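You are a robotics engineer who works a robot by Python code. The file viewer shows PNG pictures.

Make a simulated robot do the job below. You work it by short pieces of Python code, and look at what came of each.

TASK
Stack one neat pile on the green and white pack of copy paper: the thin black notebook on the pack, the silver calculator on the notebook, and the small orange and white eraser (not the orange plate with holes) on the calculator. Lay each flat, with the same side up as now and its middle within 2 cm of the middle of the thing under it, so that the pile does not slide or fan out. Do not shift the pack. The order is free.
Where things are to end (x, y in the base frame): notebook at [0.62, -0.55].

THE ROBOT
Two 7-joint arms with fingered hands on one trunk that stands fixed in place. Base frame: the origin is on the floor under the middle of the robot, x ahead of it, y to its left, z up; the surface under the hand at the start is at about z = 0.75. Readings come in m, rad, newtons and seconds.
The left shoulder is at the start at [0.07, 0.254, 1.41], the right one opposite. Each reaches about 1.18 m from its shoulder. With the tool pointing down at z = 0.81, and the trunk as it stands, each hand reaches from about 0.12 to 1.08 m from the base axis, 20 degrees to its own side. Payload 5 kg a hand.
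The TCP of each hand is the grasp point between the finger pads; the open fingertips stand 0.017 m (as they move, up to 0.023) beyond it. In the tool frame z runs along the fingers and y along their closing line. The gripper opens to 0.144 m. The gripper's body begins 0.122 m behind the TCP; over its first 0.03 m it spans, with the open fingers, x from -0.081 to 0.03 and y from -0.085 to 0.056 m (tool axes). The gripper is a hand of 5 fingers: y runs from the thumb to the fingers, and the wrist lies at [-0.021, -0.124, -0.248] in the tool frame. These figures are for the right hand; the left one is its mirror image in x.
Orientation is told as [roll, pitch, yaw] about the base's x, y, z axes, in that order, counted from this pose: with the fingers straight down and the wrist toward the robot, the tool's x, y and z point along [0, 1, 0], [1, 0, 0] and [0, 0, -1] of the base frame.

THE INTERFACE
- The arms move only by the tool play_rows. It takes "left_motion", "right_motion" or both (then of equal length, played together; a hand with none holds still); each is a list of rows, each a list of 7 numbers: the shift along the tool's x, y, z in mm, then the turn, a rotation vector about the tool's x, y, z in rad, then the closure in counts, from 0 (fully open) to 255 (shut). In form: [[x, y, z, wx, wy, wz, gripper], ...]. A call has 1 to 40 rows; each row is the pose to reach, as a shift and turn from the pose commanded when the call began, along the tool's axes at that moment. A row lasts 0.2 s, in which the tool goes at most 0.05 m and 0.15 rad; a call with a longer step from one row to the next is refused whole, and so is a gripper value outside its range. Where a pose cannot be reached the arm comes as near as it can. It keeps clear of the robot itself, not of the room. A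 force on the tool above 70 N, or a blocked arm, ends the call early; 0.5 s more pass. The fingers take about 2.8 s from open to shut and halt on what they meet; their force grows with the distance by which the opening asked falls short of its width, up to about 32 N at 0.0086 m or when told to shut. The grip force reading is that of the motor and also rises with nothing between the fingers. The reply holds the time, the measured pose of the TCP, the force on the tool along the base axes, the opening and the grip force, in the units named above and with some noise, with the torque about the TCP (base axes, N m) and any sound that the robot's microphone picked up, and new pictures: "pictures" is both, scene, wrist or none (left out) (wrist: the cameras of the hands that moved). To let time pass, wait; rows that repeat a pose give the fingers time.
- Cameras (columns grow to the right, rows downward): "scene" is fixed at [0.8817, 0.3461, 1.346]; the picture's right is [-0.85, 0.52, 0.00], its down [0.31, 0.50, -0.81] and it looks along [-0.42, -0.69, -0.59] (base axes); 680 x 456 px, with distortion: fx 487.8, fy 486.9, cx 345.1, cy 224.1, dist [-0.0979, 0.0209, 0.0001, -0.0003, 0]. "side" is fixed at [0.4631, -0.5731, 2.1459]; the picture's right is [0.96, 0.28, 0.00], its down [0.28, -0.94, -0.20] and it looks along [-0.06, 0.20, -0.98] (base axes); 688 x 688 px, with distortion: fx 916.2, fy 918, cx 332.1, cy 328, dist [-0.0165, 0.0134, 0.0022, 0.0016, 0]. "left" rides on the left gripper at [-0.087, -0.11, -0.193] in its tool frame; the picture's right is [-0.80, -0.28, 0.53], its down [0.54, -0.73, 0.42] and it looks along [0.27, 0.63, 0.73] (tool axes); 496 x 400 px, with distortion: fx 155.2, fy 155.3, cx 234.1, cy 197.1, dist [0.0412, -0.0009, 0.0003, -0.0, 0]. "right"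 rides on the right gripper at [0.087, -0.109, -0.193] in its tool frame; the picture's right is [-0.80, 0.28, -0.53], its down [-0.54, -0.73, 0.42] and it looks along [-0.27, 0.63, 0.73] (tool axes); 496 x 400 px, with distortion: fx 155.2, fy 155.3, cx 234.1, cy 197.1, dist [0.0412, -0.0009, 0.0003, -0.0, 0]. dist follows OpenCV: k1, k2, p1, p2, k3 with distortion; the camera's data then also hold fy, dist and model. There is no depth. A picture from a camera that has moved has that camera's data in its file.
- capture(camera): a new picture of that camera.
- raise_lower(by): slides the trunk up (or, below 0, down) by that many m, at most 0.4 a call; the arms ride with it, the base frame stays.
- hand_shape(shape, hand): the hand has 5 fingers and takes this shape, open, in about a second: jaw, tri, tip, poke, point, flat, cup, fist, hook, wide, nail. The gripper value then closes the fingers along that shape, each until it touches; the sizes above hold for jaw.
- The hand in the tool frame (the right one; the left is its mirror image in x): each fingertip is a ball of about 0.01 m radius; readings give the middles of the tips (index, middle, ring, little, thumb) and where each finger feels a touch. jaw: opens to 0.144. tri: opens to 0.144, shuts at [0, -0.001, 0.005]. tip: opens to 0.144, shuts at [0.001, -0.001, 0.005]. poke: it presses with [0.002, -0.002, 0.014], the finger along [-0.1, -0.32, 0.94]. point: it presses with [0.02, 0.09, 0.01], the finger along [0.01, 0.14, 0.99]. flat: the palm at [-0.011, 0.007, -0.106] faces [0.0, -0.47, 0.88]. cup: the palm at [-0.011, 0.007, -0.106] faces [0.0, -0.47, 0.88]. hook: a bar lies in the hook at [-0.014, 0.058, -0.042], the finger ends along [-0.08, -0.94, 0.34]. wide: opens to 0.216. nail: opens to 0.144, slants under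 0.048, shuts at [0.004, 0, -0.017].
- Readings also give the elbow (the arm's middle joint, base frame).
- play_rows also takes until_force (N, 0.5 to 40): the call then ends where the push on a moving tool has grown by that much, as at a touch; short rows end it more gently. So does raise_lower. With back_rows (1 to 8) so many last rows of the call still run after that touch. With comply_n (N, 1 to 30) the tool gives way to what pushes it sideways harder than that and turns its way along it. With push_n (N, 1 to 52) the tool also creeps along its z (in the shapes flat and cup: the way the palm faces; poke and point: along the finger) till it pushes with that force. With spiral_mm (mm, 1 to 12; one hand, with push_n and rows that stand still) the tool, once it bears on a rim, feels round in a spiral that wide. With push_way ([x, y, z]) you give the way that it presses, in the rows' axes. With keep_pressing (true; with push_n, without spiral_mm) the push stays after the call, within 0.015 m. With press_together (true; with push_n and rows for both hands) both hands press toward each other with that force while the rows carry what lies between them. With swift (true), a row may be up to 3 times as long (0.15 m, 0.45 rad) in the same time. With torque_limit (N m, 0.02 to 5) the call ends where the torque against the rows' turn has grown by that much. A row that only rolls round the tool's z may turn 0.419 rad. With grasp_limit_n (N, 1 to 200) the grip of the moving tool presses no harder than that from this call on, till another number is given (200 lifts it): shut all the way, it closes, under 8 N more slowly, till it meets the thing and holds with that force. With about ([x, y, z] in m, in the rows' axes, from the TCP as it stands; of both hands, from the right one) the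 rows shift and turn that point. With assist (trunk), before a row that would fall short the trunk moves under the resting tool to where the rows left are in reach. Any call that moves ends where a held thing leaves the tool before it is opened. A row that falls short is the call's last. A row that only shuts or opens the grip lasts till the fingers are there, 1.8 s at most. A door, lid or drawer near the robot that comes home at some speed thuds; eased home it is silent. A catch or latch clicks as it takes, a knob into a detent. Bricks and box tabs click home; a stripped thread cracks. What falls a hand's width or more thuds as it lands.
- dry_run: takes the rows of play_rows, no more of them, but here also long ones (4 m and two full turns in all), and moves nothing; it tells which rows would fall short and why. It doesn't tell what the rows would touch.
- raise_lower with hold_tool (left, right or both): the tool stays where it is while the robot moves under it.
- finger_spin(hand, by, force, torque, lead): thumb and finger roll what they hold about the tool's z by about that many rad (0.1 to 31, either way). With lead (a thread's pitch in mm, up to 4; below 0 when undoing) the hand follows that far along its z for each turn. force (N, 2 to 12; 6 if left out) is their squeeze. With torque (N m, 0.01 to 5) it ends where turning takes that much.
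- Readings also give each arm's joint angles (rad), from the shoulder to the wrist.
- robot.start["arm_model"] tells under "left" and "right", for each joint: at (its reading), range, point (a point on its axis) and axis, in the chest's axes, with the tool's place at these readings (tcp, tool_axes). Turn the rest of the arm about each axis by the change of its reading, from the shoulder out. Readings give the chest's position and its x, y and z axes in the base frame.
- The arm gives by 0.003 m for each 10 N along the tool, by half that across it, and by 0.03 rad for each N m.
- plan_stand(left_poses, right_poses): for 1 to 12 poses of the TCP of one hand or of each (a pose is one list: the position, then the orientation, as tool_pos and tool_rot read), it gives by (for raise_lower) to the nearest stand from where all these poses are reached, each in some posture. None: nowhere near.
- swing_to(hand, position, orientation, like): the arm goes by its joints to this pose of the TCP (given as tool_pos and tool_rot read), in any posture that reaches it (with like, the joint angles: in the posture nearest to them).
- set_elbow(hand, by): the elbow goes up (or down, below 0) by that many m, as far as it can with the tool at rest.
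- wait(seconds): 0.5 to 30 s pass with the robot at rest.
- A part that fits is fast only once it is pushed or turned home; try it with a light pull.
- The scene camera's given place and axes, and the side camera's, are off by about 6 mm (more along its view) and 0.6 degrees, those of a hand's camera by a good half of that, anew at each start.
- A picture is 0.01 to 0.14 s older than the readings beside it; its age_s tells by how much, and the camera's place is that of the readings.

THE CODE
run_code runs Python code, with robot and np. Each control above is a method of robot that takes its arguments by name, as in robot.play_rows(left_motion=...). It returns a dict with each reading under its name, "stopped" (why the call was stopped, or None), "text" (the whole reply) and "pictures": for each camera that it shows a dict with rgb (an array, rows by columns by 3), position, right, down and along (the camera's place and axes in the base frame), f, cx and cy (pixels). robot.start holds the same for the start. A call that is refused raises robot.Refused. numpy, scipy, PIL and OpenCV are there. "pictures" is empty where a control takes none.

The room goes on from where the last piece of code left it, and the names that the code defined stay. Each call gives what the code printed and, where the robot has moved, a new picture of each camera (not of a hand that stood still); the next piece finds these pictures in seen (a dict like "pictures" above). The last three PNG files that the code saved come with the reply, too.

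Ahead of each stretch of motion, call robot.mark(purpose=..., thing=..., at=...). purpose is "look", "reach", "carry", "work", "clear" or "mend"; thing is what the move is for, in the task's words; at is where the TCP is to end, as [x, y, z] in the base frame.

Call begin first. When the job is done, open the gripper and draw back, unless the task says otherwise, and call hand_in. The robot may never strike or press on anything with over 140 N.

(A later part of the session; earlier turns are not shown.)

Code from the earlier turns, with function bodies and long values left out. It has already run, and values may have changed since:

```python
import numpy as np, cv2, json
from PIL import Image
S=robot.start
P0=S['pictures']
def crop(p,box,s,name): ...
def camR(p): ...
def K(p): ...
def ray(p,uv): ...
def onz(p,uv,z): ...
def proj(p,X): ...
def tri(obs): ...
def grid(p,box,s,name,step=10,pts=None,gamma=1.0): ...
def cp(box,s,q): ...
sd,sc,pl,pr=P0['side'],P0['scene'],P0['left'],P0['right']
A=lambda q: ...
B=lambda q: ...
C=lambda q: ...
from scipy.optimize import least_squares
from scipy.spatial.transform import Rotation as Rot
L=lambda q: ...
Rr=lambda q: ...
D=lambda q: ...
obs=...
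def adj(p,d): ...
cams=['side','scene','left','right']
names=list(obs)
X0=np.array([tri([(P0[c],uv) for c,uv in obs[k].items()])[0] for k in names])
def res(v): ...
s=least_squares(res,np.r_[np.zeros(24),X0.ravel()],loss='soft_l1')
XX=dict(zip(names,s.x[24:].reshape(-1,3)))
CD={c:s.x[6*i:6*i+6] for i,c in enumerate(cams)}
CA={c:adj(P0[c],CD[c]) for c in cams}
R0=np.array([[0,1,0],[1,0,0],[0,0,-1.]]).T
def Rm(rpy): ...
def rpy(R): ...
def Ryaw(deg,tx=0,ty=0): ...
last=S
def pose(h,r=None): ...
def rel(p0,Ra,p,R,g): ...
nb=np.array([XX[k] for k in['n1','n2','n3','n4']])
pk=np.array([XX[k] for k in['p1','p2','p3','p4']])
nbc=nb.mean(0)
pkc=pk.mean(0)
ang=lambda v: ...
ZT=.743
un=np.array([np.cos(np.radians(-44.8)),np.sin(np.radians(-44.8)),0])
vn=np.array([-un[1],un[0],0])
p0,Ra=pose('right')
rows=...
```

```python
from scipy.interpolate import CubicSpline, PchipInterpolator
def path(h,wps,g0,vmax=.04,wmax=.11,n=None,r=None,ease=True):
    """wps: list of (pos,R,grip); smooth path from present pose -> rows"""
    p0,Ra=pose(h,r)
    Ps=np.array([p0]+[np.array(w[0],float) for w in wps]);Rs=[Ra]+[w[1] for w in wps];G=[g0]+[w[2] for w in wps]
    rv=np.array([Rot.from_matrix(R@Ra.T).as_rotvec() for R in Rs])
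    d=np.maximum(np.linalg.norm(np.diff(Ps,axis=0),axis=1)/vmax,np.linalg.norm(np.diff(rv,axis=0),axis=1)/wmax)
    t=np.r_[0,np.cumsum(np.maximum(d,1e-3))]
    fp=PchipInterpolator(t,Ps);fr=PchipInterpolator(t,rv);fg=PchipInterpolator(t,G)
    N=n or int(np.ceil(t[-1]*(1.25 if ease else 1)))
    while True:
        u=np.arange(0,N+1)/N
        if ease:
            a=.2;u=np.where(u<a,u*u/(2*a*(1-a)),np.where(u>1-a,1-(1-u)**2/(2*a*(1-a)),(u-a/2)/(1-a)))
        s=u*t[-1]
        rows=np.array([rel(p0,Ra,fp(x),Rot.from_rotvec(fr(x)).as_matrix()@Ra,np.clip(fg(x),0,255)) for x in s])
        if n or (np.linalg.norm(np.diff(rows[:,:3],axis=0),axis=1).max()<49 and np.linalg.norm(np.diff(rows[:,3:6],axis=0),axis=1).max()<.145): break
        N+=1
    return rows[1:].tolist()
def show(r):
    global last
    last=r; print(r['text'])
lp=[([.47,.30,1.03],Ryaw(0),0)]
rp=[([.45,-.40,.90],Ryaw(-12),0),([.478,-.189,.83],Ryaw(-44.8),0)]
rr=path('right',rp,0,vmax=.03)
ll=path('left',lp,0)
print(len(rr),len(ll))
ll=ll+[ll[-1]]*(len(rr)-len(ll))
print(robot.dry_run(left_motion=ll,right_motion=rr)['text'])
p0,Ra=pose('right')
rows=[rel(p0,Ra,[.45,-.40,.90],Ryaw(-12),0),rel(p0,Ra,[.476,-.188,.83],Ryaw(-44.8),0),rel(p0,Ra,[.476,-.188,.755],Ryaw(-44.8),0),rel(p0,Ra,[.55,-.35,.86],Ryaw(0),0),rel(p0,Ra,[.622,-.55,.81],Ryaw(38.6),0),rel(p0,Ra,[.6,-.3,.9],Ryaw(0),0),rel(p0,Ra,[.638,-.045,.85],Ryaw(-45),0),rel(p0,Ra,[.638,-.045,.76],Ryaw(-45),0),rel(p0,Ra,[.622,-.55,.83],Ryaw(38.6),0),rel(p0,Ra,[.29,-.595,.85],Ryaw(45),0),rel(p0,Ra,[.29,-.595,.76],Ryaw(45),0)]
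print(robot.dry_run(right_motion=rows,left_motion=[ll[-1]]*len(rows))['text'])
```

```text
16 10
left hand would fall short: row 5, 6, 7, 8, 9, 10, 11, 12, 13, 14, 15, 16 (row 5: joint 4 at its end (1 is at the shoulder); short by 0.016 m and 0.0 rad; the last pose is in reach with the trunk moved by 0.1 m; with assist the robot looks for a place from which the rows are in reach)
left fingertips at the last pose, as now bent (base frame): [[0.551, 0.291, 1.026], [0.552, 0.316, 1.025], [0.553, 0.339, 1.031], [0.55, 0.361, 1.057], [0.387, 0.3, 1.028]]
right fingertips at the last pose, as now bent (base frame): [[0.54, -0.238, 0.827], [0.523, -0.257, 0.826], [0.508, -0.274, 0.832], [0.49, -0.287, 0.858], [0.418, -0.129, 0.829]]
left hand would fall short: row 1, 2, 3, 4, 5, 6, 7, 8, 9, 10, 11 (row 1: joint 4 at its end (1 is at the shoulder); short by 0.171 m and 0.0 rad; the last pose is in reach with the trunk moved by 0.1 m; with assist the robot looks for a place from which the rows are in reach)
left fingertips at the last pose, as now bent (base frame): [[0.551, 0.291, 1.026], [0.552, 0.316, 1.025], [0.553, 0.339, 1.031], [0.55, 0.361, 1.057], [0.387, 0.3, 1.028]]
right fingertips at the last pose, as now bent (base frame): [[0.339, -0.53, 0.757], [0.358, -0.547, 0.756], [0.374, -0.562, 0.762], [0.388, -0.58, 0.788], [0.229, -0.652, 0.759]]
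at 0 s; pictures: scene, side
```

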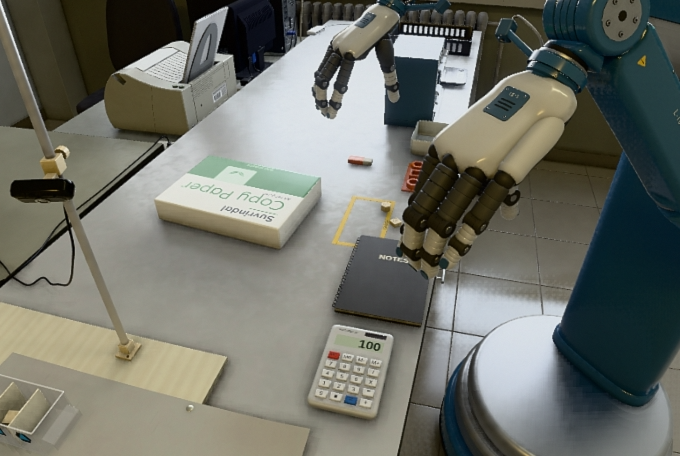

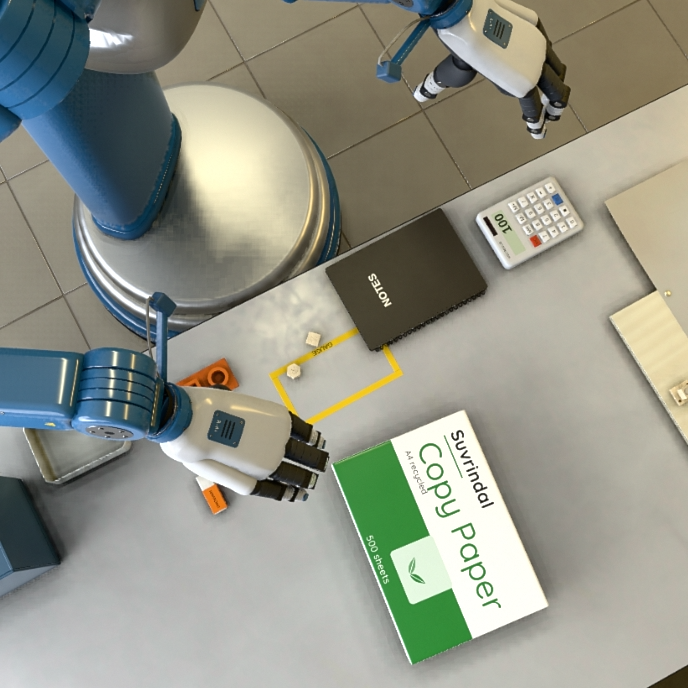

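```python
lp=[([.50,.35,.90],Ryaw(0),0)]
rp=[([.45,-.40,.90],Ryaw(-12),20),([.4775,-.1888,.80],Ryaw(-44.8),45)]
rr=path('right',rp,0,vmax=.028)
ll=path('left',lp,0)
print(len(rr),len(ll))
ll=ll+[ll[-1]]*(len(rr)-len(ll))
t=robot.dry_run(left_motion=ll,right_motion=rr)['text'];print(t)
if 'fall short' not in t:
    robot.mark(purpose='reach',thing='thin black notebook',at=[.4775,-.1888,.80])
    show(robot.hand_shape(shape='wide',hand='right'))
    show(robot.play_rows(left_motion=ll,right_motion=rr))
```

```text
18 12
every row is in reach
left fingertips at the last pose, as now bent (base frame): [[0.581, 0.341, 0.896], [0.582, 0.365, 0.895], [0.583, 0.389, 0.901], [0.58, 0.411, 0.927], [0.417, 0.35, 0.897]]
right fingertips at the last pose, as now bent (base frame): [[0.54, -0.238, 0.797], [0.523, -0.257, 0.796], [0.507, -0.274, 0.802], [0.49, -0.287, 0.828], [0.417, -0.129, 0.799]]
time: 0.9
left_tool_pos: [0.5087, 0.0014, 0.9997]
left_tool_rot: [0.002, 0.001, 0.0]
left_contact_force: [-0.4, -0.3, -0.6]
left_ft_torque: [0.0, 0.01, 0.0]
left_opening: 0.1435
left_gripper_force: 0.0
left_shape: jaw
left_fingertips: [[-0.0087, 0.0809, 0.0049], [0.0169, 0.0815, 0.0061], [0.0386, 0.0823, -0.0005], [0.061, 0.0801, -0.0264], [0.0006, -0.0828, 0.0032]]
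left_joint angles: [0.031, -0.115, -0.595, 2.33, -0.426, -1.826, 0.342]
left_elbow: [0.1134, 0.183, 0.9462]
right_tool_pos: [0.3426, -0.497, 0.9547]
right_tool_rot: [0.002, 0.0, 0.002]
right_contact_force: [0.5, -0.6, 0.0]
right_ft_torque: [-0.05, -0.02, -0.02]
right_opening: 0.2139
right_gripper_force: 0.2
right_shape: wide
right_fingertips: [[0.0085, 0.1169, -0.0239], [-0.0153, 0.1156, -0.0212], [-0.0394, 0.1131, -0.0243], [-0.0635, 0.1048, -0.048], [-0.0002, -0.1192, -0.0217]]
right_joint angles: [-1.077, 0.726, 0.716, 2.475, 0.789, -0.937, 0.272]
right_elbow: [-0.2149, -0.5815, 1.228]
trunk travel left (down, up): [-0.508, 0.432]
chest position: [0.0019, -0.003, 1.4101]
chest axes: [[1.0, 0.0, -0.0016], [0.0, 1.0, 0.0024], [0.0016, -0.0024, 1.0]]
time: 5.8
left_tool_pos: [0.5005, 0.3505, 0.902]
left_tool_rot: [0.0, 0.001, 0.0]
left_contact_force: [0.6, 0.3, -0.3]
left_ft_torque: [0.03, -0.01, 0.01]
left_opening: 0.1436
left_gripper_force: 0.0
left_shape: jaw
left_fingertips: [[-0.0087, 0.0809, 0.0049], [0.0169, 0.0815, 0.0061], [0.0386, 0.0823, -0.0005], [0.061, 0.0801, -0.0264], [0.0006, -0.0828, 0.0032]]
left_joint angles: [-0.302, 0.457, 0.094, 2.342, 0.346, -1.374, 0.253]
left_elbow: [-0.0211, 0.4636, 1.0022]
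right_tool_pos: [0.477, -0.1867, 0.8006]
right_tool_rot: [0.001, -0.001, -0.782]
right_contact_force: [-0.7, -0.7, 0.8]
right_ft_torque: [-0.02, -0.03, 0.02]
right_opening: 0.1775
right_gripper_force: 0.1
right_shape: wide
right_fingertips: [[0.0079, 0.099, -0.0056], [-0.0147, 0.0989, -0.006], [-0.0397, 0.0998, -0.0114], [-0.0606, 0.0963, -0.0379], [-0.0001, -0.1, -0.0069]]
right_joint angles: [-0.206, 0.197, -0.48, 2.157, -0.546, -1.67, 1.189]
right_elbow: [0.0077, -0.3278, 0.95]
left joints allow a turn about the tool's z of: [4.189, -1.571]
right joints allow a turn about the tool's z of: [0.698, -5.76]
trunk travel left (down, up): [-0.508, 0.432]
chest position: [0.0035, 0.001, 1.4091]
chest axes: [[1.0, 0.0, -0.0022], [0.0, 1.0, -0.0009], [0.0022, 0.0009, 1.0]]
at 6 s; pictures: scene, right, left, side
```

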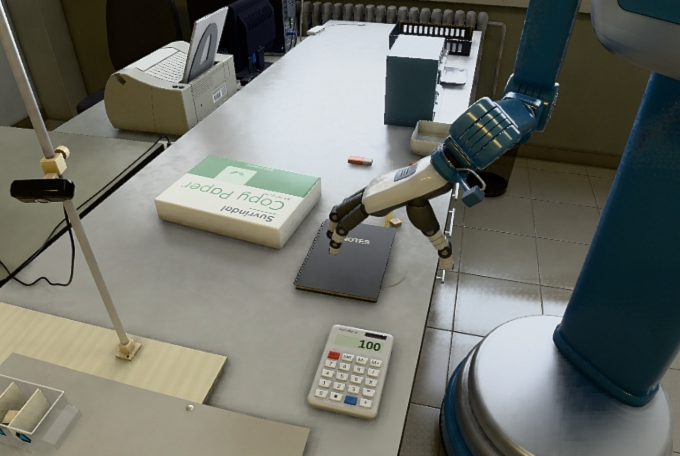

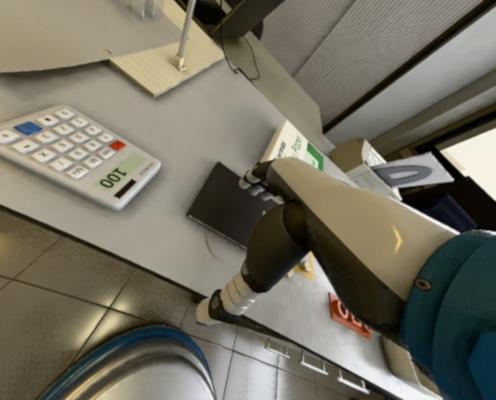

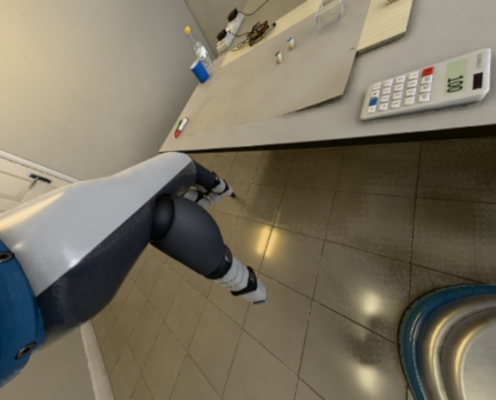

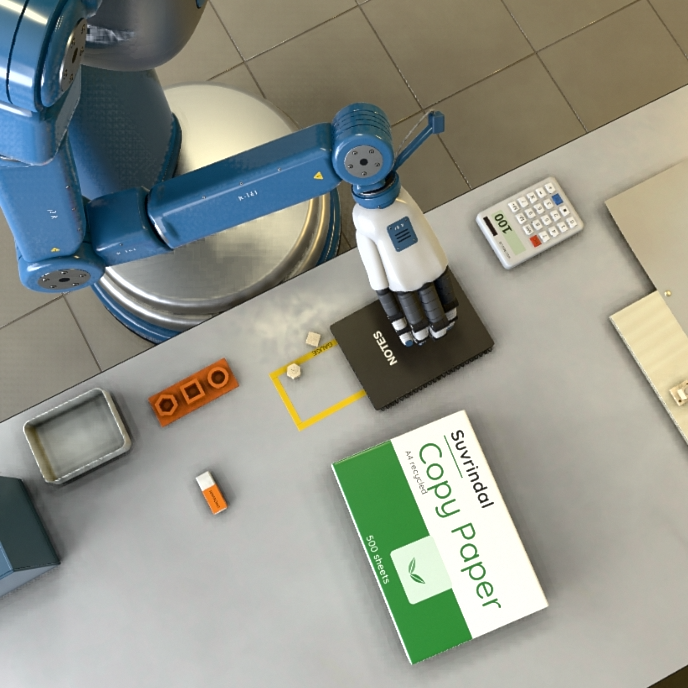

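```python
P1=dict(seen)
c1=robot.capture(camera='side');print(c1.keys())
s2=c1['pictures']['side']
print(np.abs(s2['rgb'].astype(float)-P1['side']['rgb']).mean(), (np.abs(s2['rgb'].astype(float)-P1['side']['rgb']).max(2)>40).sum())
grid(s2,(320,250,510,420),7,'a.png',gamma=.7)
grid(P1['scene'],(280,195,470,320),7,'b.png',gamma=.8)
grid(P1['right'],(160,130,340,330),6,'c.png',gamma=.8)
```

```text
dict_keys(['stopped', 'text', 'taken', 'pictures'])
0.8611432700108167 0
at 6 s; pictures: a.png, b.png, c.png
```

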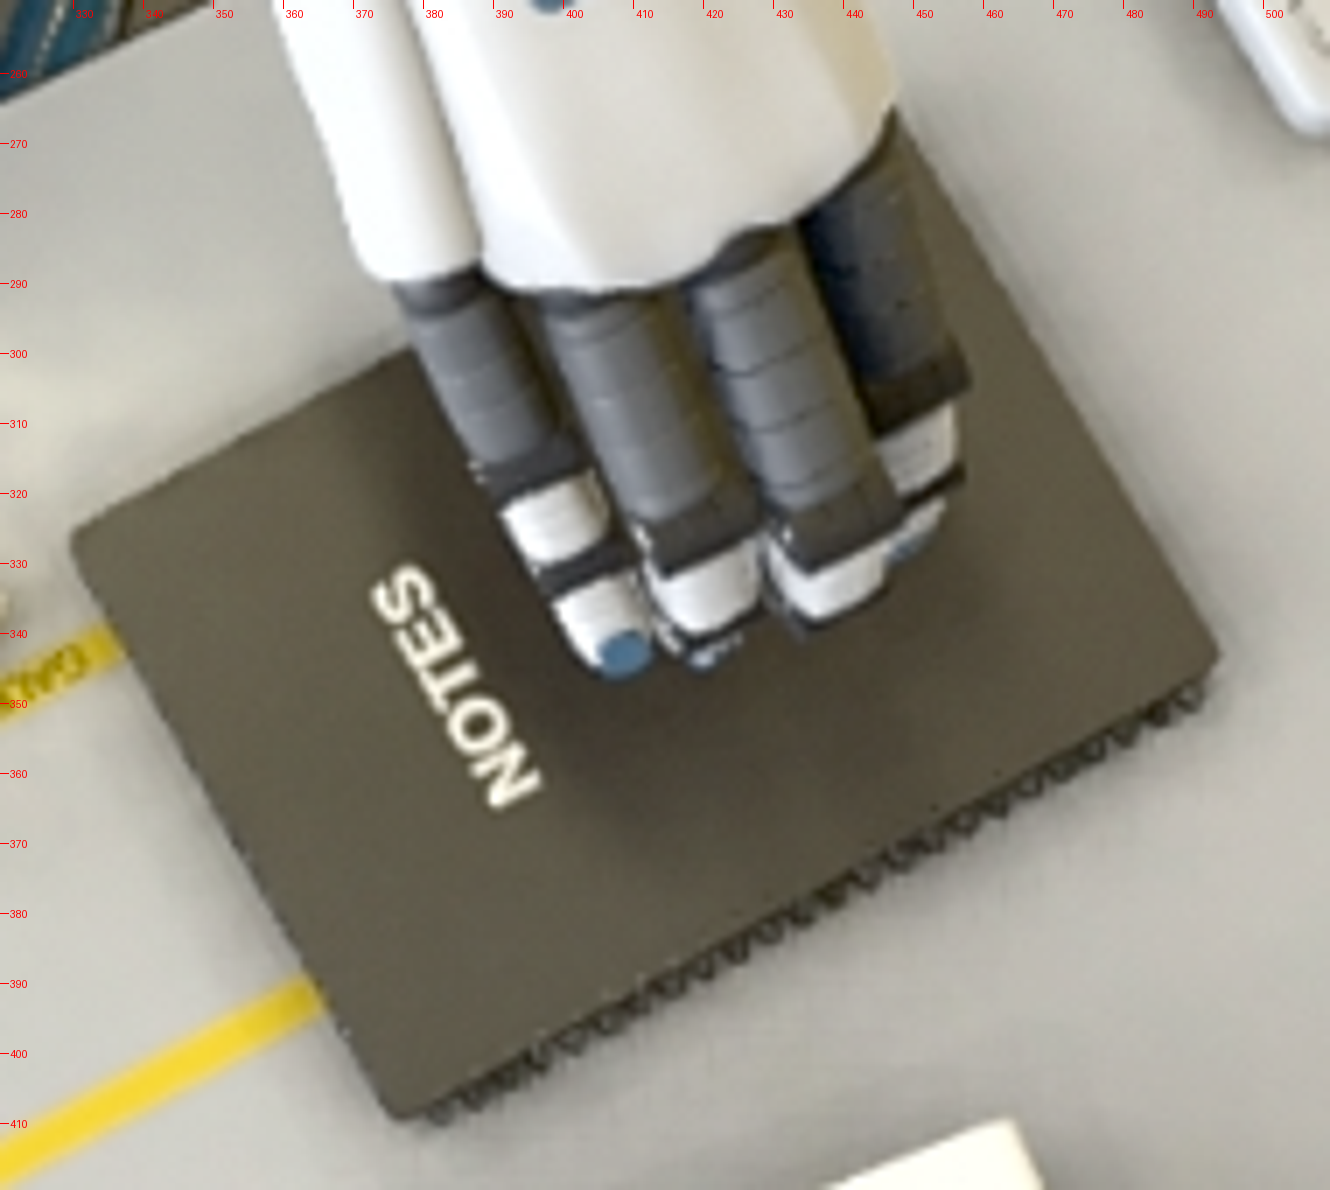

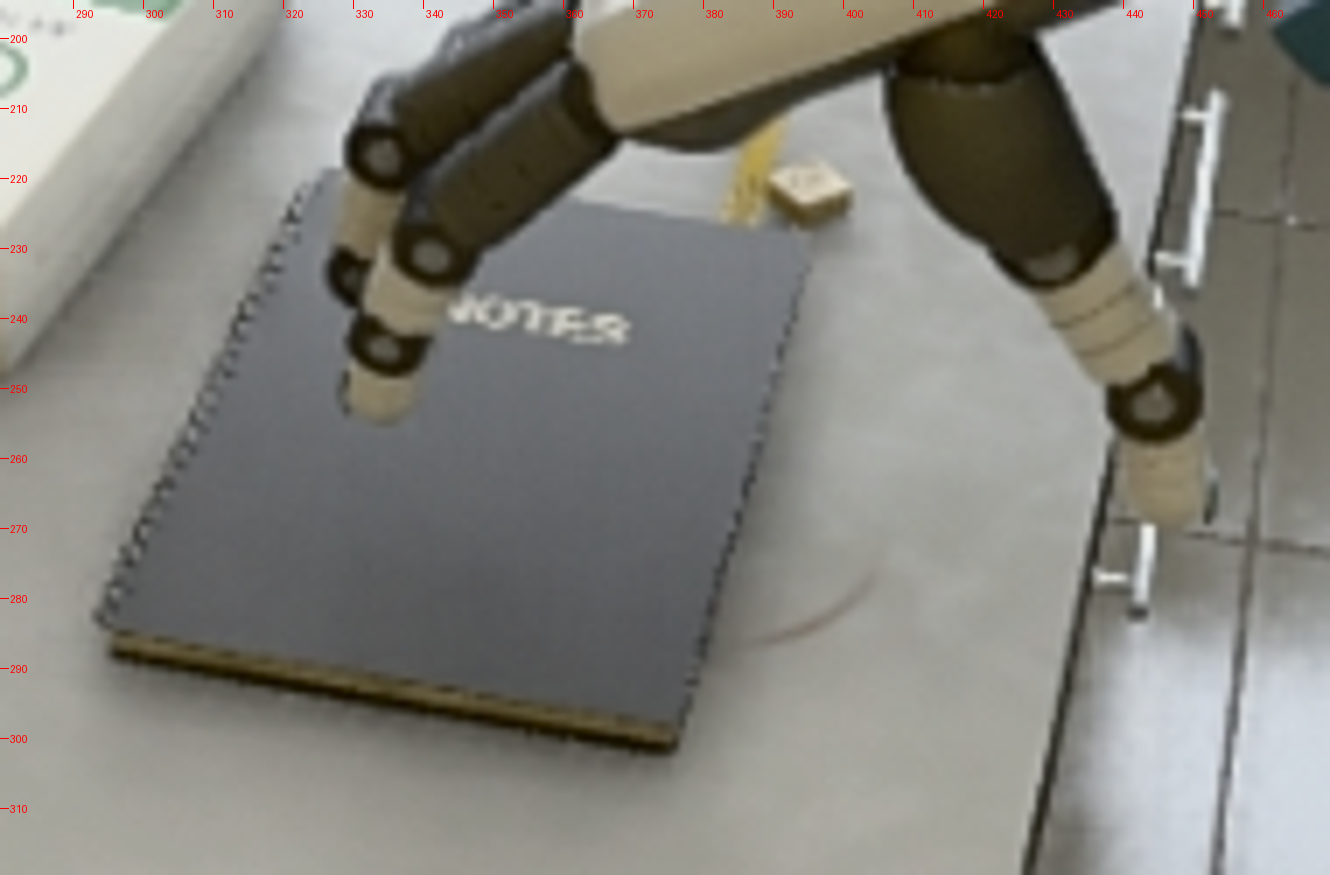

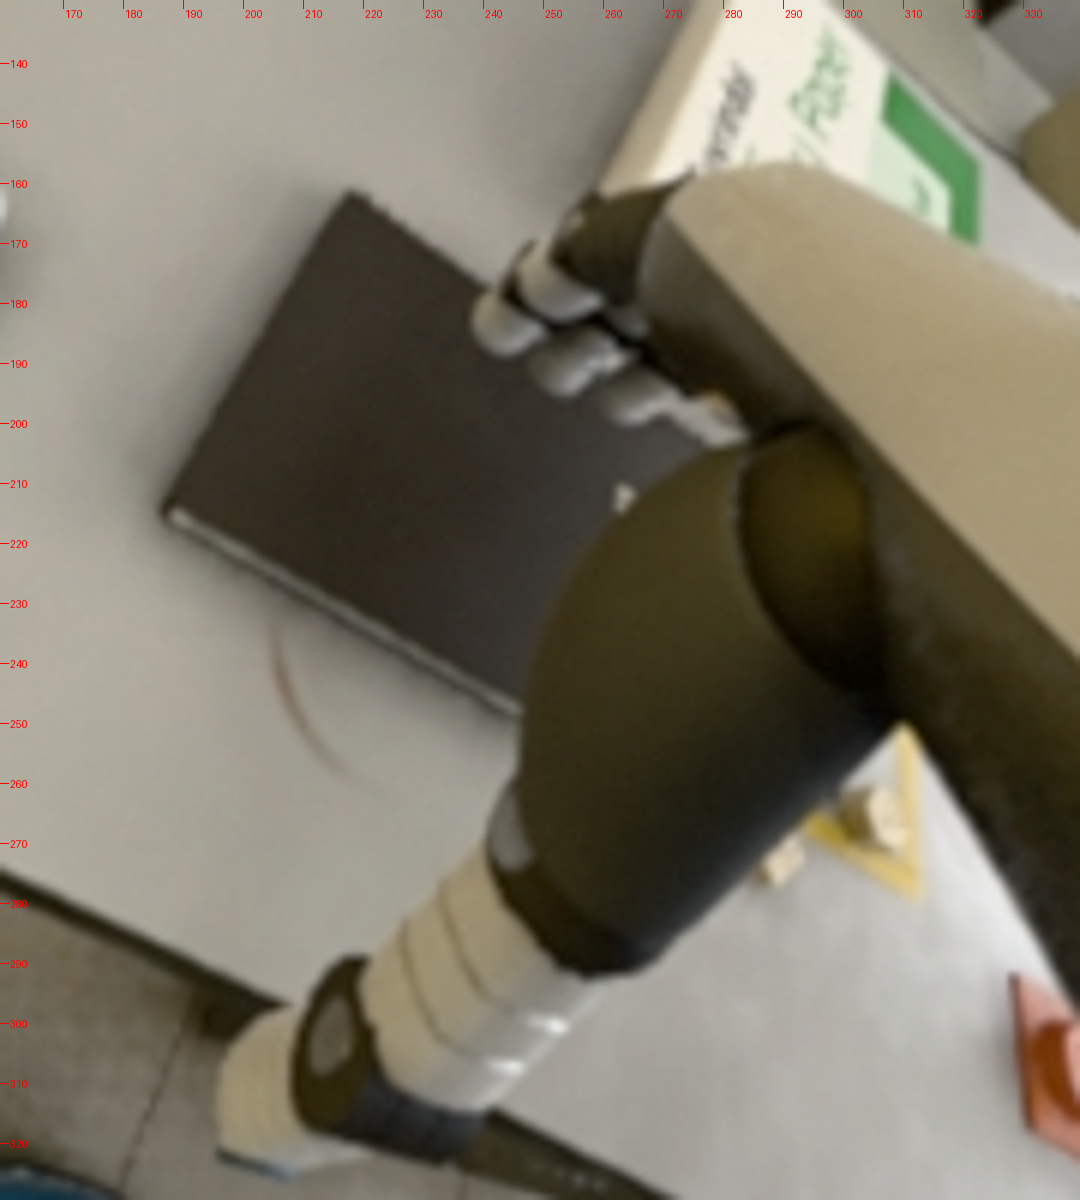

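```python
A2=lambda q:cp((320,250),7,q);B2=lambda q:cp((280,195),7,q);R2=lambda q:cp((160,130),6,q)
def handadj(p,h,Rnow):
    # carry mount correction from start picture to new tool orientation
    Q=Rnow@Rm(S[h+'_tool_rot']).T
    return adj(p,np.r_[Q@CD[h][:3],Q@CD[h][3:]])
p,R=pose('right')
cr=handadj(P1['right'],'right',R)
m={'n1':[(CA['side'],A2((66,533))),(CA['scene'],B2((818,230)))],
   'n2':[(CA['scene'],B2((681,730))),(cr,R2((168,503)))],
   'n3':[(CA['side'],A2((1226,660))),(CA['scene'],B2((108,628))),(cr,R2((352,187)))],
   'n4':[(CA['side'],A2((393,1127))),(CA['scene'],B2((325,167)))]}
N={}
for k,o in m.items():
    print(k,tri(o),[onz(c,q,.754) for c,q in o]); N[k]=np.mean([onz(c,q,.754) for c,q in o],0)
nb=np.array([N[k] for k in['n1','n2','n3','n4']]);nbc=nb.mean(0)
print(nbc,ang(nb[2]+nb[3]-nb[0]-nb[1]),ang(nb[1]+nb[2]-nb[0]-nb[3]),[np.linalg.norm(nb[i]-nb[i-1]) for i in range(4)])
tips=p+np.array(last['right_fingertips'])@R.T
print(tips)
grid(P1['scene'],(280,195,470,320),7,'b.png',gamma=.8,pts=list(proj(CA['scene'],tips))+list(proj(CA['scene'],nb))+list(proj(CA['scene'],nb-[0,0,.011])))
grid(P1['right'],(160,130,340,330),6,'c.png',gamma=.8,pts=list(proj(cr,tips))+list(proj(cr,nb))+list(proj(cr,nb-[0,0,.011])))
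grid(P1['side'],(320,250,510,420),7,'a.png',gamma=.7,pts=list(proj(CA['side'],tips))+list(proj(CA['side'],nb)))
```

```text
n1 (array([ 0.3819, -0.2953,  0.7562]), [array([-0.4, -0.5]), array([-0.5,  0. ])]) [array([ 0.3827, -0.2955,  0.754 ]), array([ 0.3791, -0.2973,  0.754 ])]
n2 (array([ 0.5292, -0.148 ,  0.7536]), [array([-1.2, -1.1]), array([-1.4,  1.1])]) [array([ 0.5291, -0.1444,  0.754 ]), array([ 0.5305, -0.1506,  0.754 ])]
n3 (array([ 0.6352, -0.2507,  0.7559]), [array([-0.5,  0. ]), array([-0.6, -1. ]), array([-0.9,  0.2])]) [array([ 0.6362, -0.25  ,  0.754 ]), array([ 0.6346, -0.2498,  0.754 ]), array([ 0.6371, -0.2551,  0.754 ])]
n4 (array([ 0.4881, -0.4013,  0.7531]), [array([ 0., -0.]), array([-0., -0.])]) [array([ 0.4882, -0.4014,  0.754 ]), array([ 0.4887, -0.4001,  0.754 ])]
[ 0.5088 -0.2741  0.754 ] -44.293818315851226 45.15053479944707 [np.float64(0.14987631603059995), np.float64(0.21056448220684124), np.float64(0.1486783877954382), np.float64(0.2097802408932505)]
[[ 0.5528 -0.2509  0.8063]
 [ 0.5368 -0.2668  0.8067]
 [ 0.5198 -0.2852  0.8121]
 [ 0.5026 -0.2976  0.8385]
 [ 0.406  -0.1163  0.8074]]
at 6 s; pictures: b.png, c.png, a.png
```

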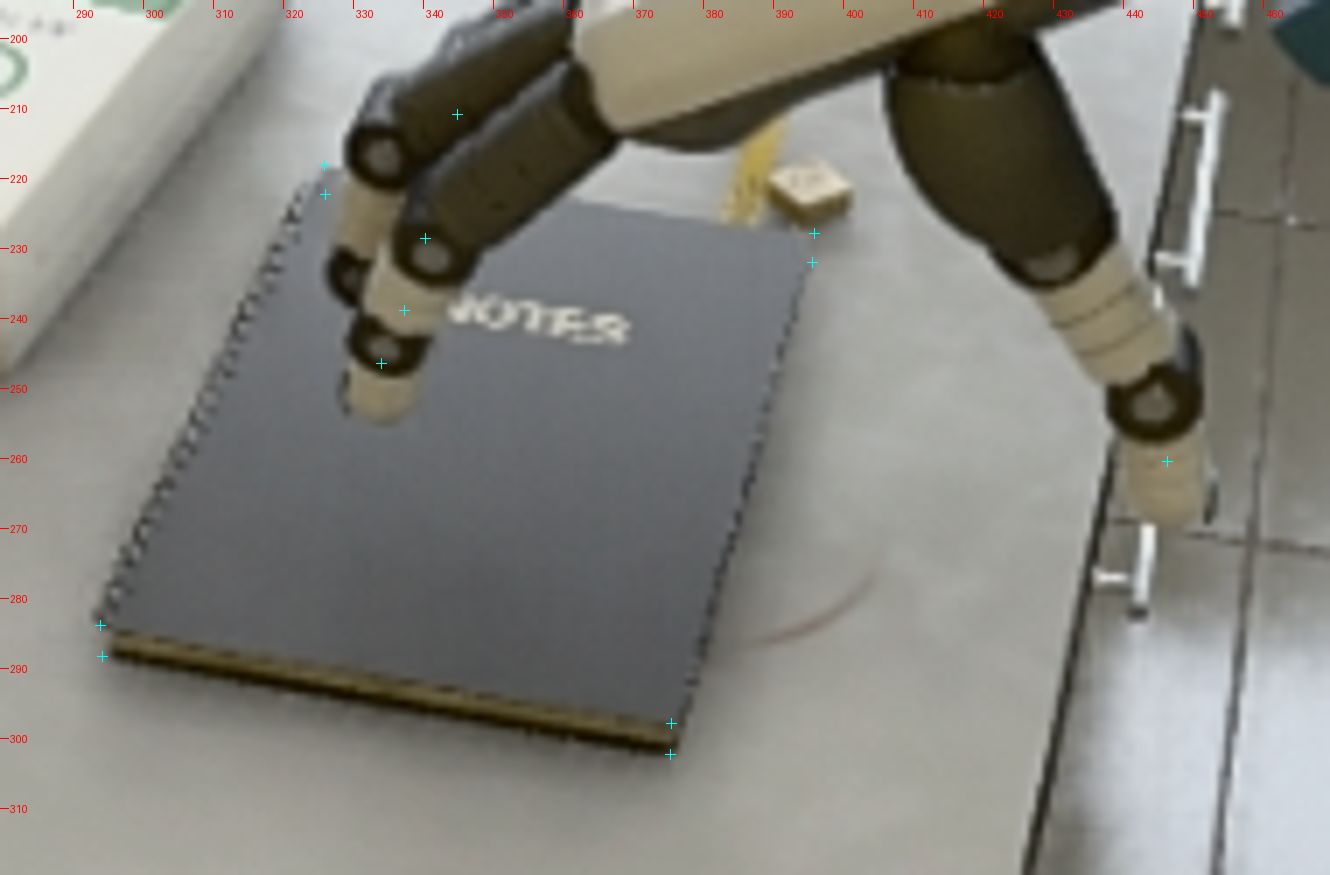

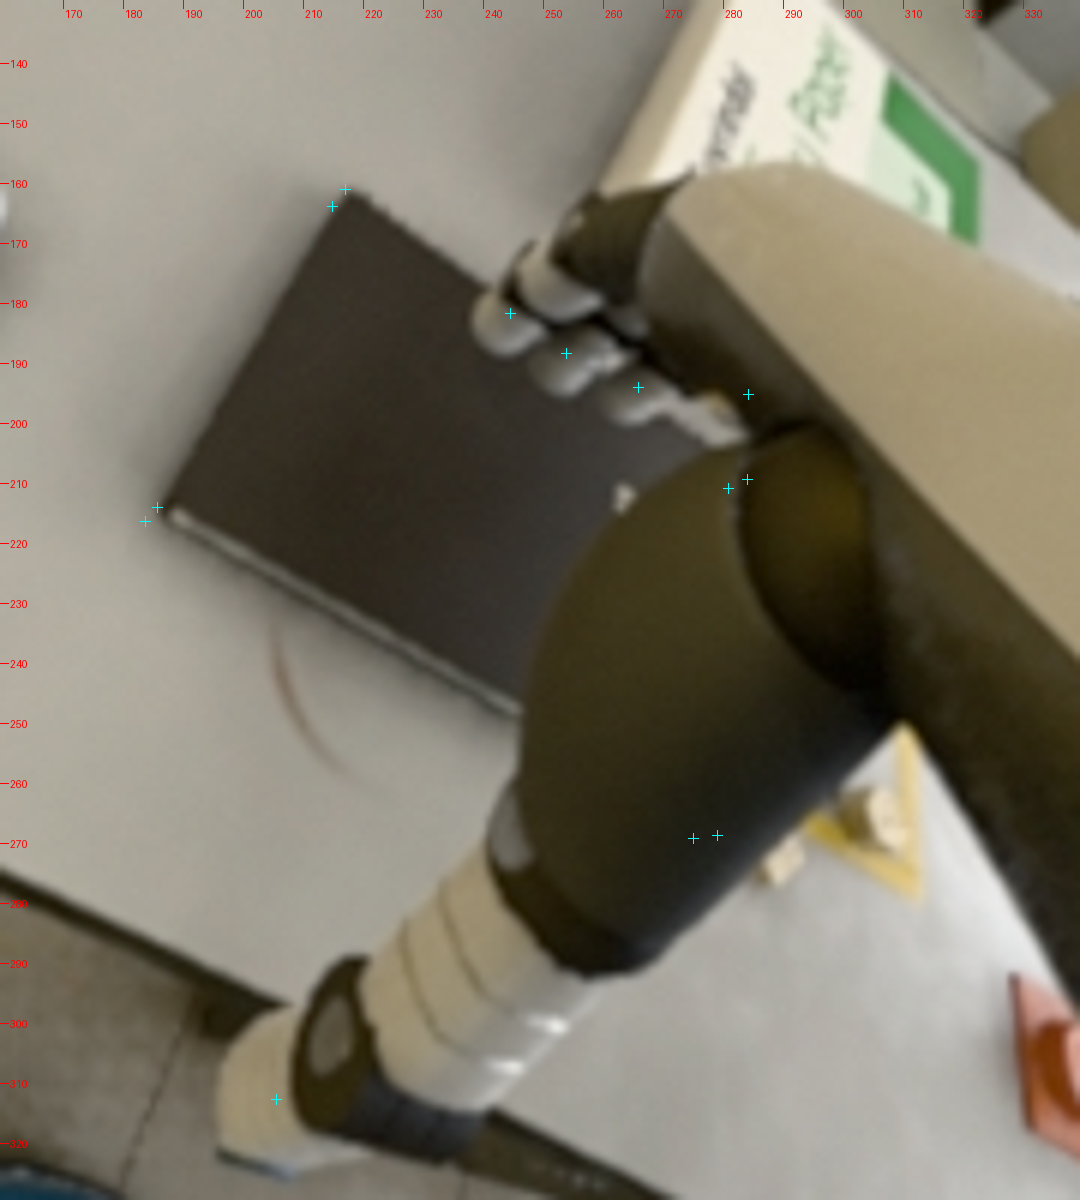

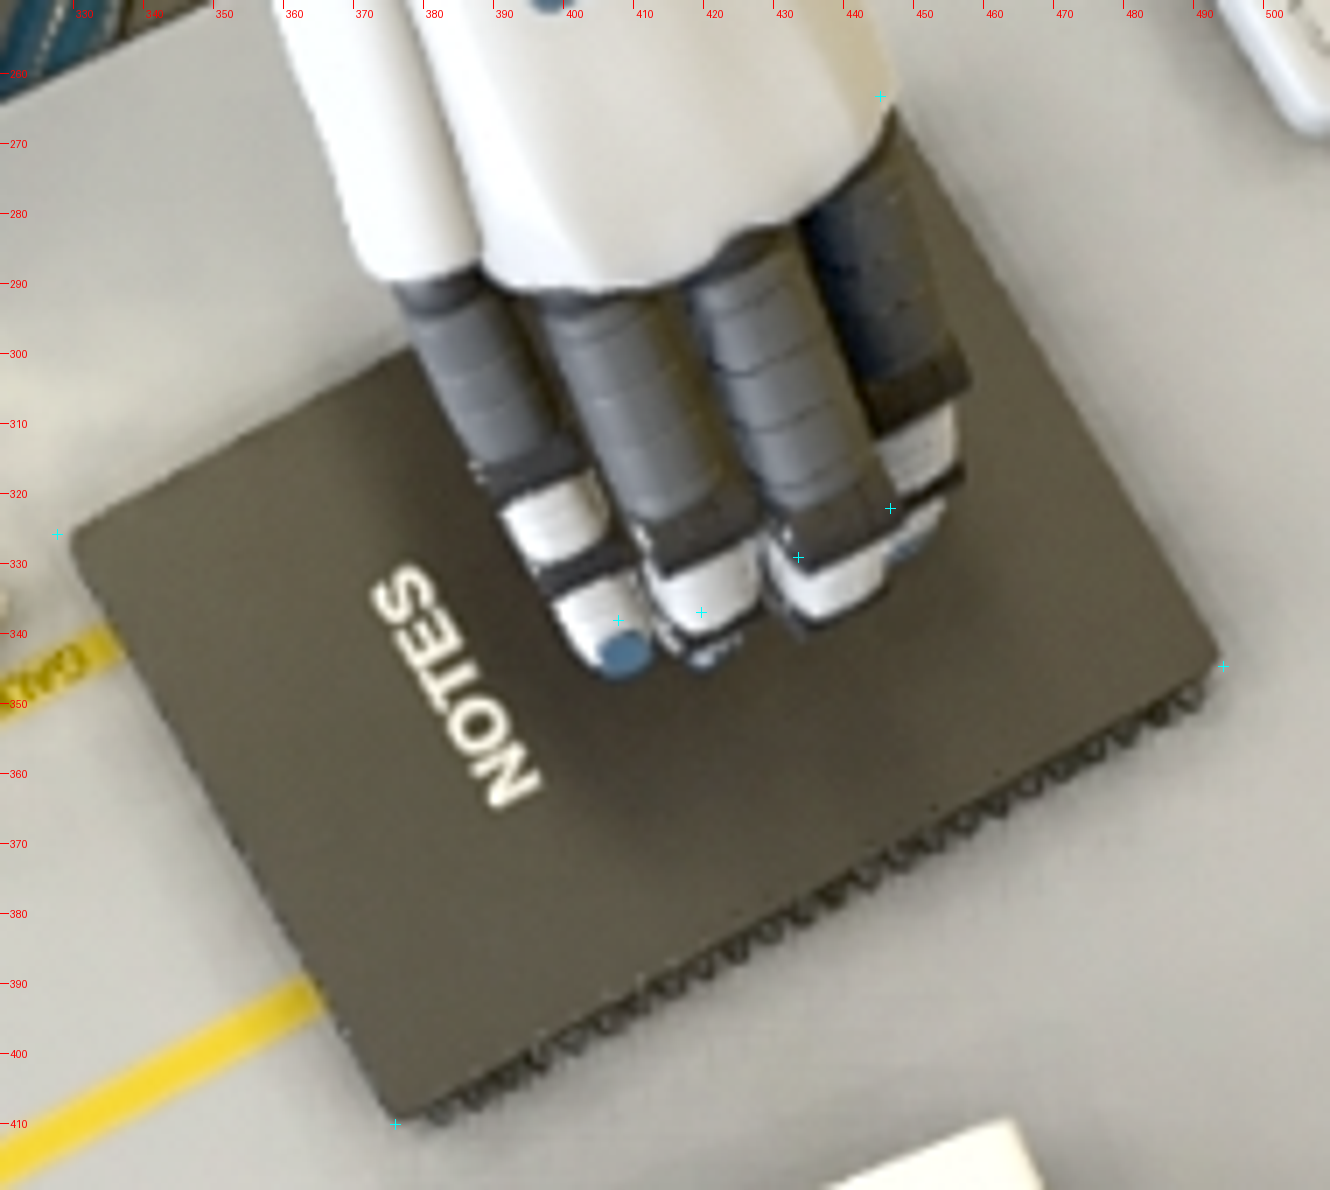

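```python
un=np.array([np.cos(np.radians(-44.5)),np.sin(np.radians(-44.5)),0]);vn=np.array([-un[1],un[0],0])
g=nbc+un*.002+vn*.004
rr=path('right',[([g[0]-.006,g[1]+.014,.787],Ryaw(-44.5),55),([g[0],g[1],.773],Ryaw(-44.5),56)],45,vmax=.022)
print(len(rr),g)
robot.mark(purpose='reach',thing='thin black notebook',at=[g[0],g[1],.758])
show(robot.play_rows(right_motion=rr,pictures='both'))
Pn=last['pictures']
grid(Pn['scene'],(270,195,460,320),7,'b.png',gamma=.8)
grid(Pn['right'],(130,130,340,330),6,'c.png',gamma=.8)
```

```text
6 [ 0.513  -0.2726  0.754 ]
time: 7.5
left_tool_pos: [0.4995, 0.3496, 0.9005]
left_tool_rot: [0.0, 0.001, 0.0]
left_contact_force: [0.0, -0.7, 0.1]
left_ft_torque: [-0.03, -0.03, 0.02]
left_opening: 0.1436
left_gripper_force: 0.2
left_shape: jaw
left_fingertips: [[-0.0087, 0.0809, 0.0049], [0.0169, 0.0815, 0.0061], [0.0386, 0.0823, -0.0005], [0.061, 0.0801, -0.0264], [0.0006, -0.0828, 0.0032]]
left_joint angles: [-0.304, 0.457, 0.096, 2.344, 0.346, -1.374, 0.253]
left_elbow: [-0.0211, 0.4636, 1.0022]
right_tool_pos: [0.51, -0.2738, 0.7744]
right_tool_rot: [0.0, -0.003, -0.78]
right_contact_force: [-1.4, 0.3, 0.1]
right_ft_torque: [0.02, -0.03, 0.04]
right_opening: 0.1687
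right_gripper_force: 0.0
right_shape: wide
right_fingertips: [[0.0092, 0.094, -0.0028], [-0.0144, 0.0943, -0.0015], [-0.0394, 0.0944, -0.0079], [-0.0607, 0.0916, -0.0346], [0.0006, -0.0951, -0.0048]]
right_joint angles: [-0.192, 0.304, -0.342, 2.086, -0.387, -1.55, 1.171]
right_elbow: [0.0178, -0.3798, 0.9625]
right joints allow a turn about the tool's z of: [1.047, -5.411]
trunk travel left (down, up): [-0.508, 0.432]
chest position: [0.0034, 0.0008, 1.4089]
chest axes: [[1.0, 0.0, -0.0021], [0.0, 1.0, -0.0007], [0.0021, 0.0007, 1.0]]
at 7 s; pictures: scene, right, side, b.png, c.png
```

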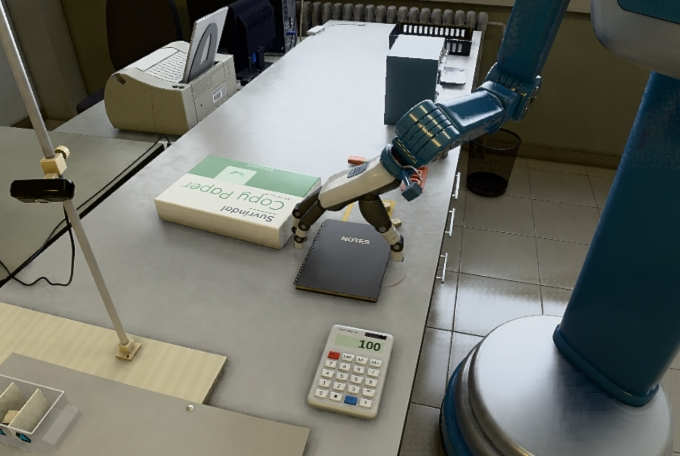

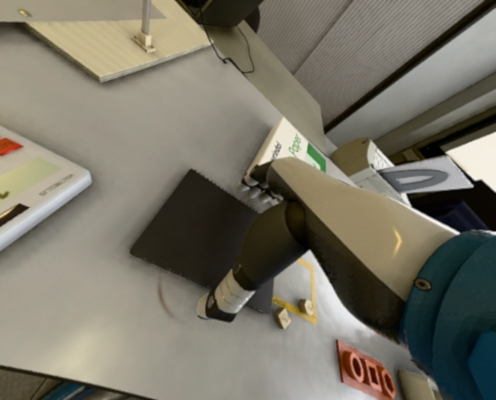

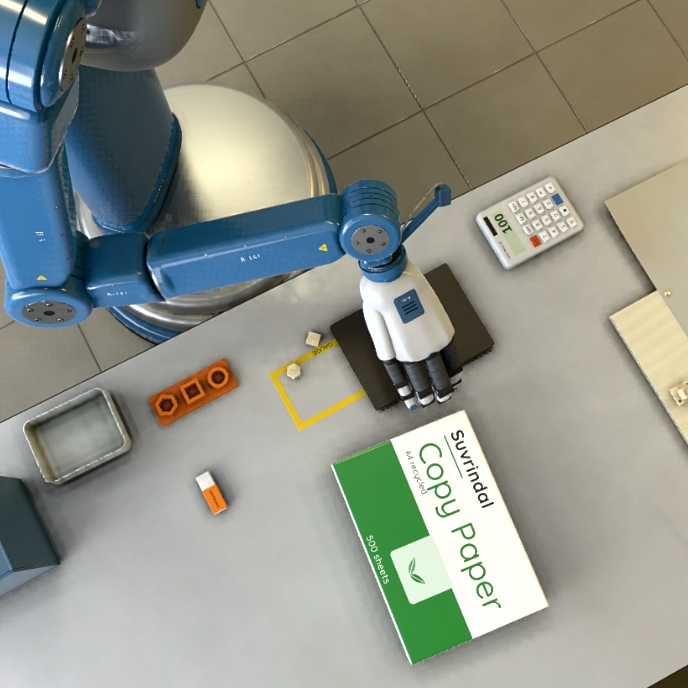

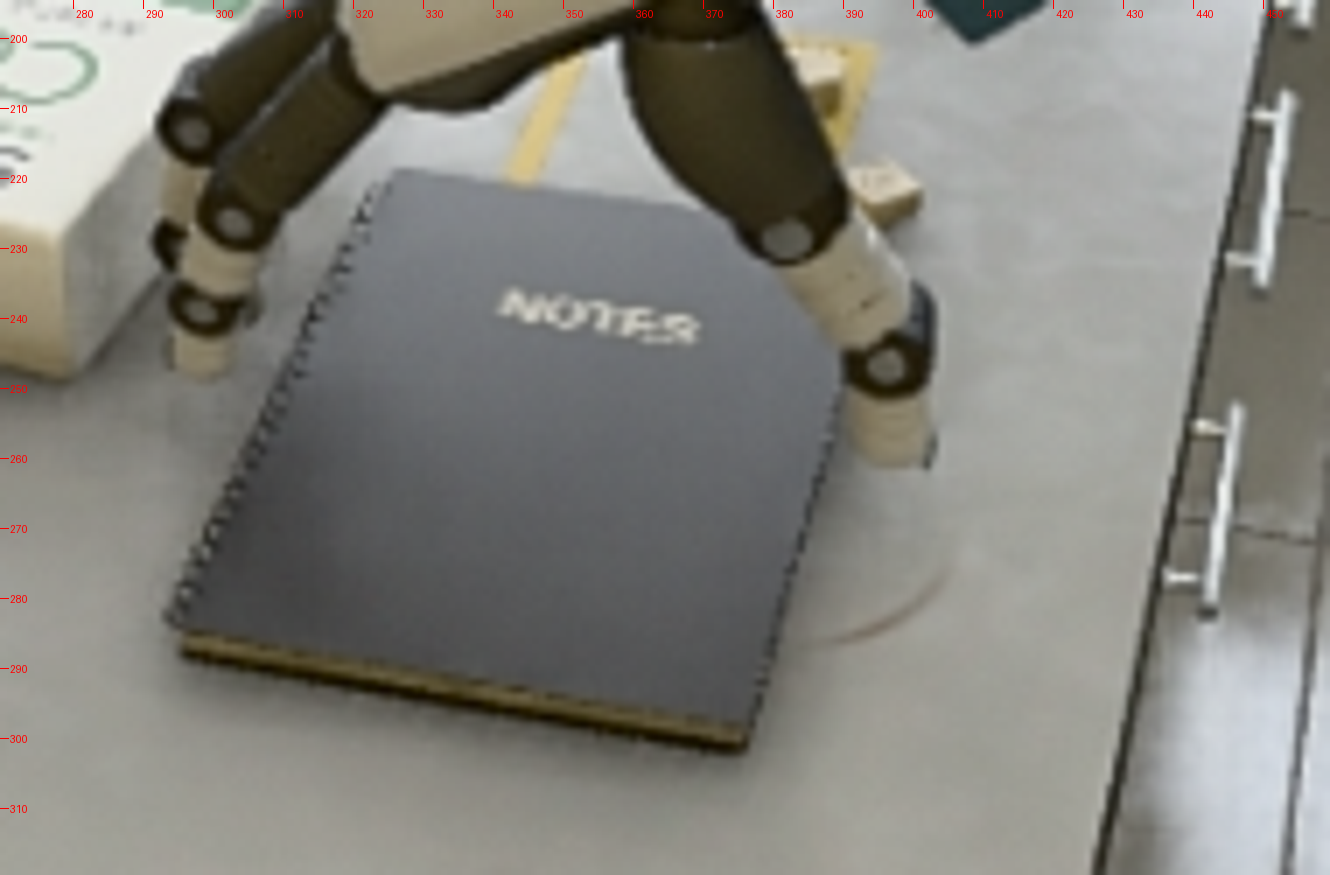

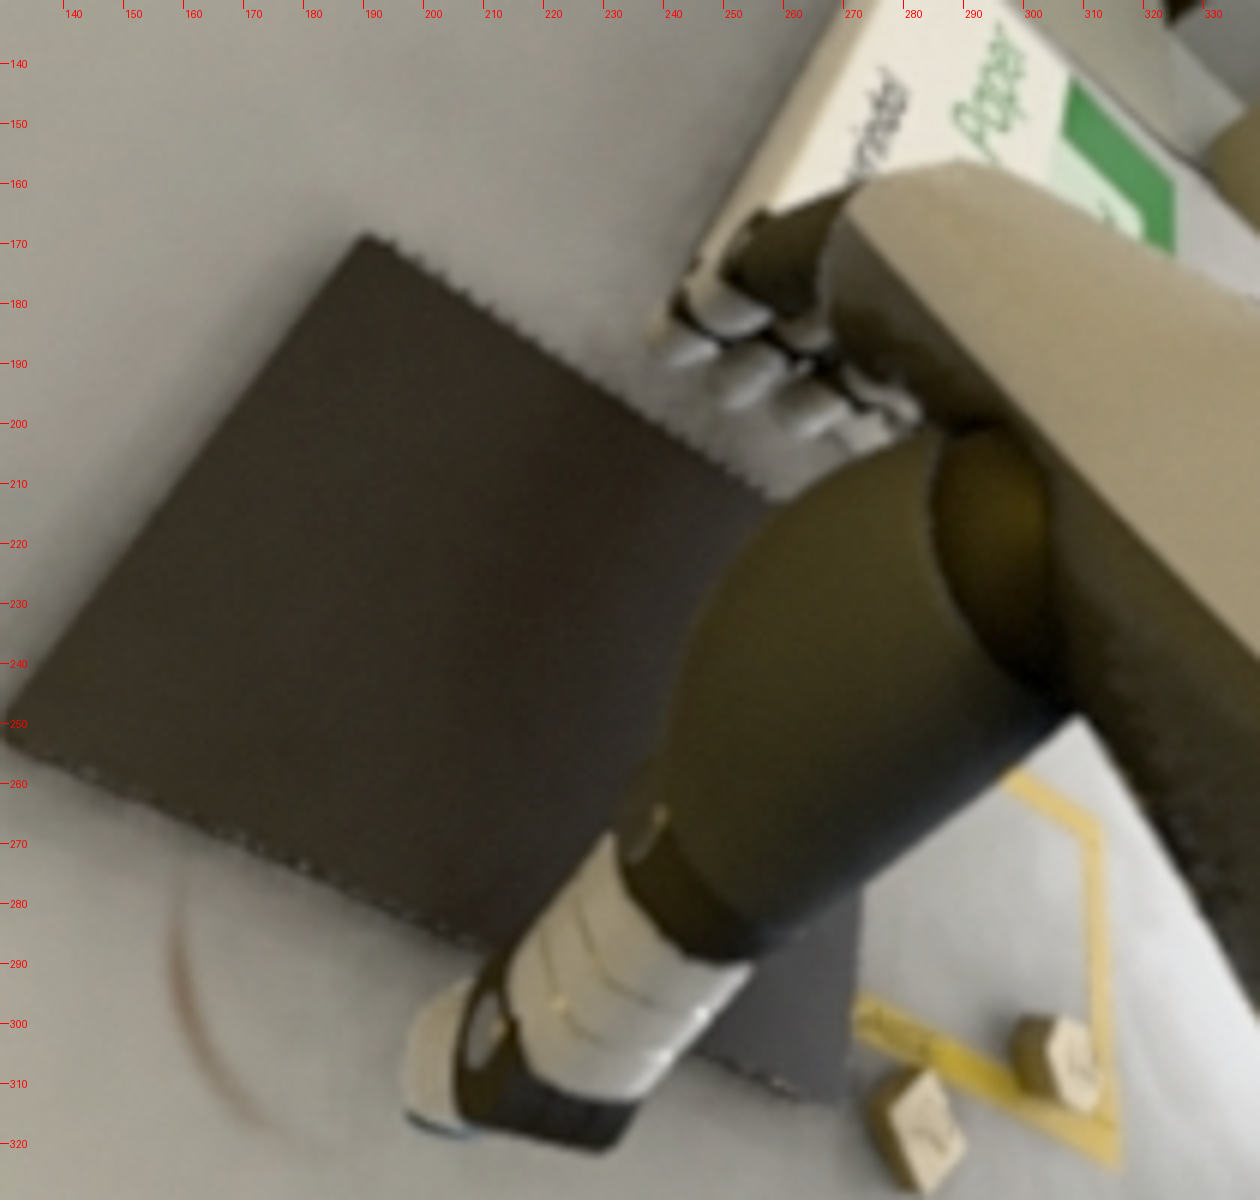

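```python
def line(h,p1,R1,g,steps,r=None,g0=None):
    """rows at fractions 'steps' toward (p1,R1); turn and sideways shift finish in the first rows"""
    p0,Ra=pose(h,r);rv=Rot.from_matrix(R1@Ra.T).as_rotvec();rows=[]
    for i,z in enumerate(steps):
        f=min(1,(i+1)/3)
        p=p0+(np.array(p1)-p0)*f;p[2]=z
        rows.append(rel(p0,Ra,p,Rot.from_rotvec(rv*f).as_matrix()@Ra,g))
    return rows
Rg=Ryaw(-44.5,tx=-.8)
zs=[.770,.766,.762]+list(np.arange(.760,.743,-.0017))
show(robot.play_rows(right_motion=line('right',[.512,-.2728,0],Rg,56,zs),until_force=2.5,pictures='both'))
Pn=last['pictures']
grid(Pn['scene'],(270,195,460,320),7,'b.png',gamma=.8)
grid(Pn['right'],(130,130,340,330),6,'c.png',gamma=.8)
```

```text
time: 9.5
left_tool_pos: [0.4998, 0.3495, 0.9007]
left_tool_rot: [0.0, 0.001, 0.0]
left_contact_force: [0.3, 0.0, 0.3]
left_ft_torque: [-0.01, 0.0, 0.0]
left_opening: 0.1436
left_gripper_force: 0.0
left_shape: jaw
left_fingertips: [[-0.0087, 0.0809, 0.0049], [0.0169, 0.0815, 0.0061], [0.0386, 0.0823, -0.0005], [0.061, 0.0801, -0.0264], [0.0006, -0.0828, 0.0032]]
left_joint angles: [-0.302, 0.457, 0.096, 2.344, 0.346, -1.374, 0.253]
left_elbow: [-0.0211, 0.4636, 1.0022]
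right_tool_pos: [0.5143, -0.2729, 0.7587]
right_tool_rot: [0.001, -0.013, -0.772]
right_contact_force: [0.0, 0.6, 1.5]
right_ft_torque: [-0.07, -0.04, 0.0]
right_opening: 0.1686
right_gripper_force: 0.0
right_shape: wide
right_fingertips: [[0.0092, 0.094, -0.0028], [-0.0161, 0.0946, -0.0015], [-0.0394, 0.0944, -0.0079], [-0.0607, 0.0916, -0.0346], [0.0006, -0.0951, -0.0048]]
right_touch: [-, [-0.0107, 0.0979, 0.0089], -, -, -]
right_joint angles: [-0.197, 0.3, -0.349, 2.051, -0.403, -1.508, 1.185]
right_elbow: [0.0144, -0.3801, 0.9619]
right joints allow a turn about the tool's z of: [1.047, -5.411]
trunk travel left (down, up): [-0.507, 0.433]
chest position: [0.0036, 0.0006, 1.4089]
chest axes: [[1.0, 0.0, -0.0022], [0.0, 1.0, -0.0006], [0.0022, 0.0006, 1.0]]
stopped in row 8 (right hand): the force on the tool changed by as much as was asked; the commanded pose now lies on the row's line, as far along as the tool got
at 9 s; pictures: scene, right, side, b.png, c.png
```

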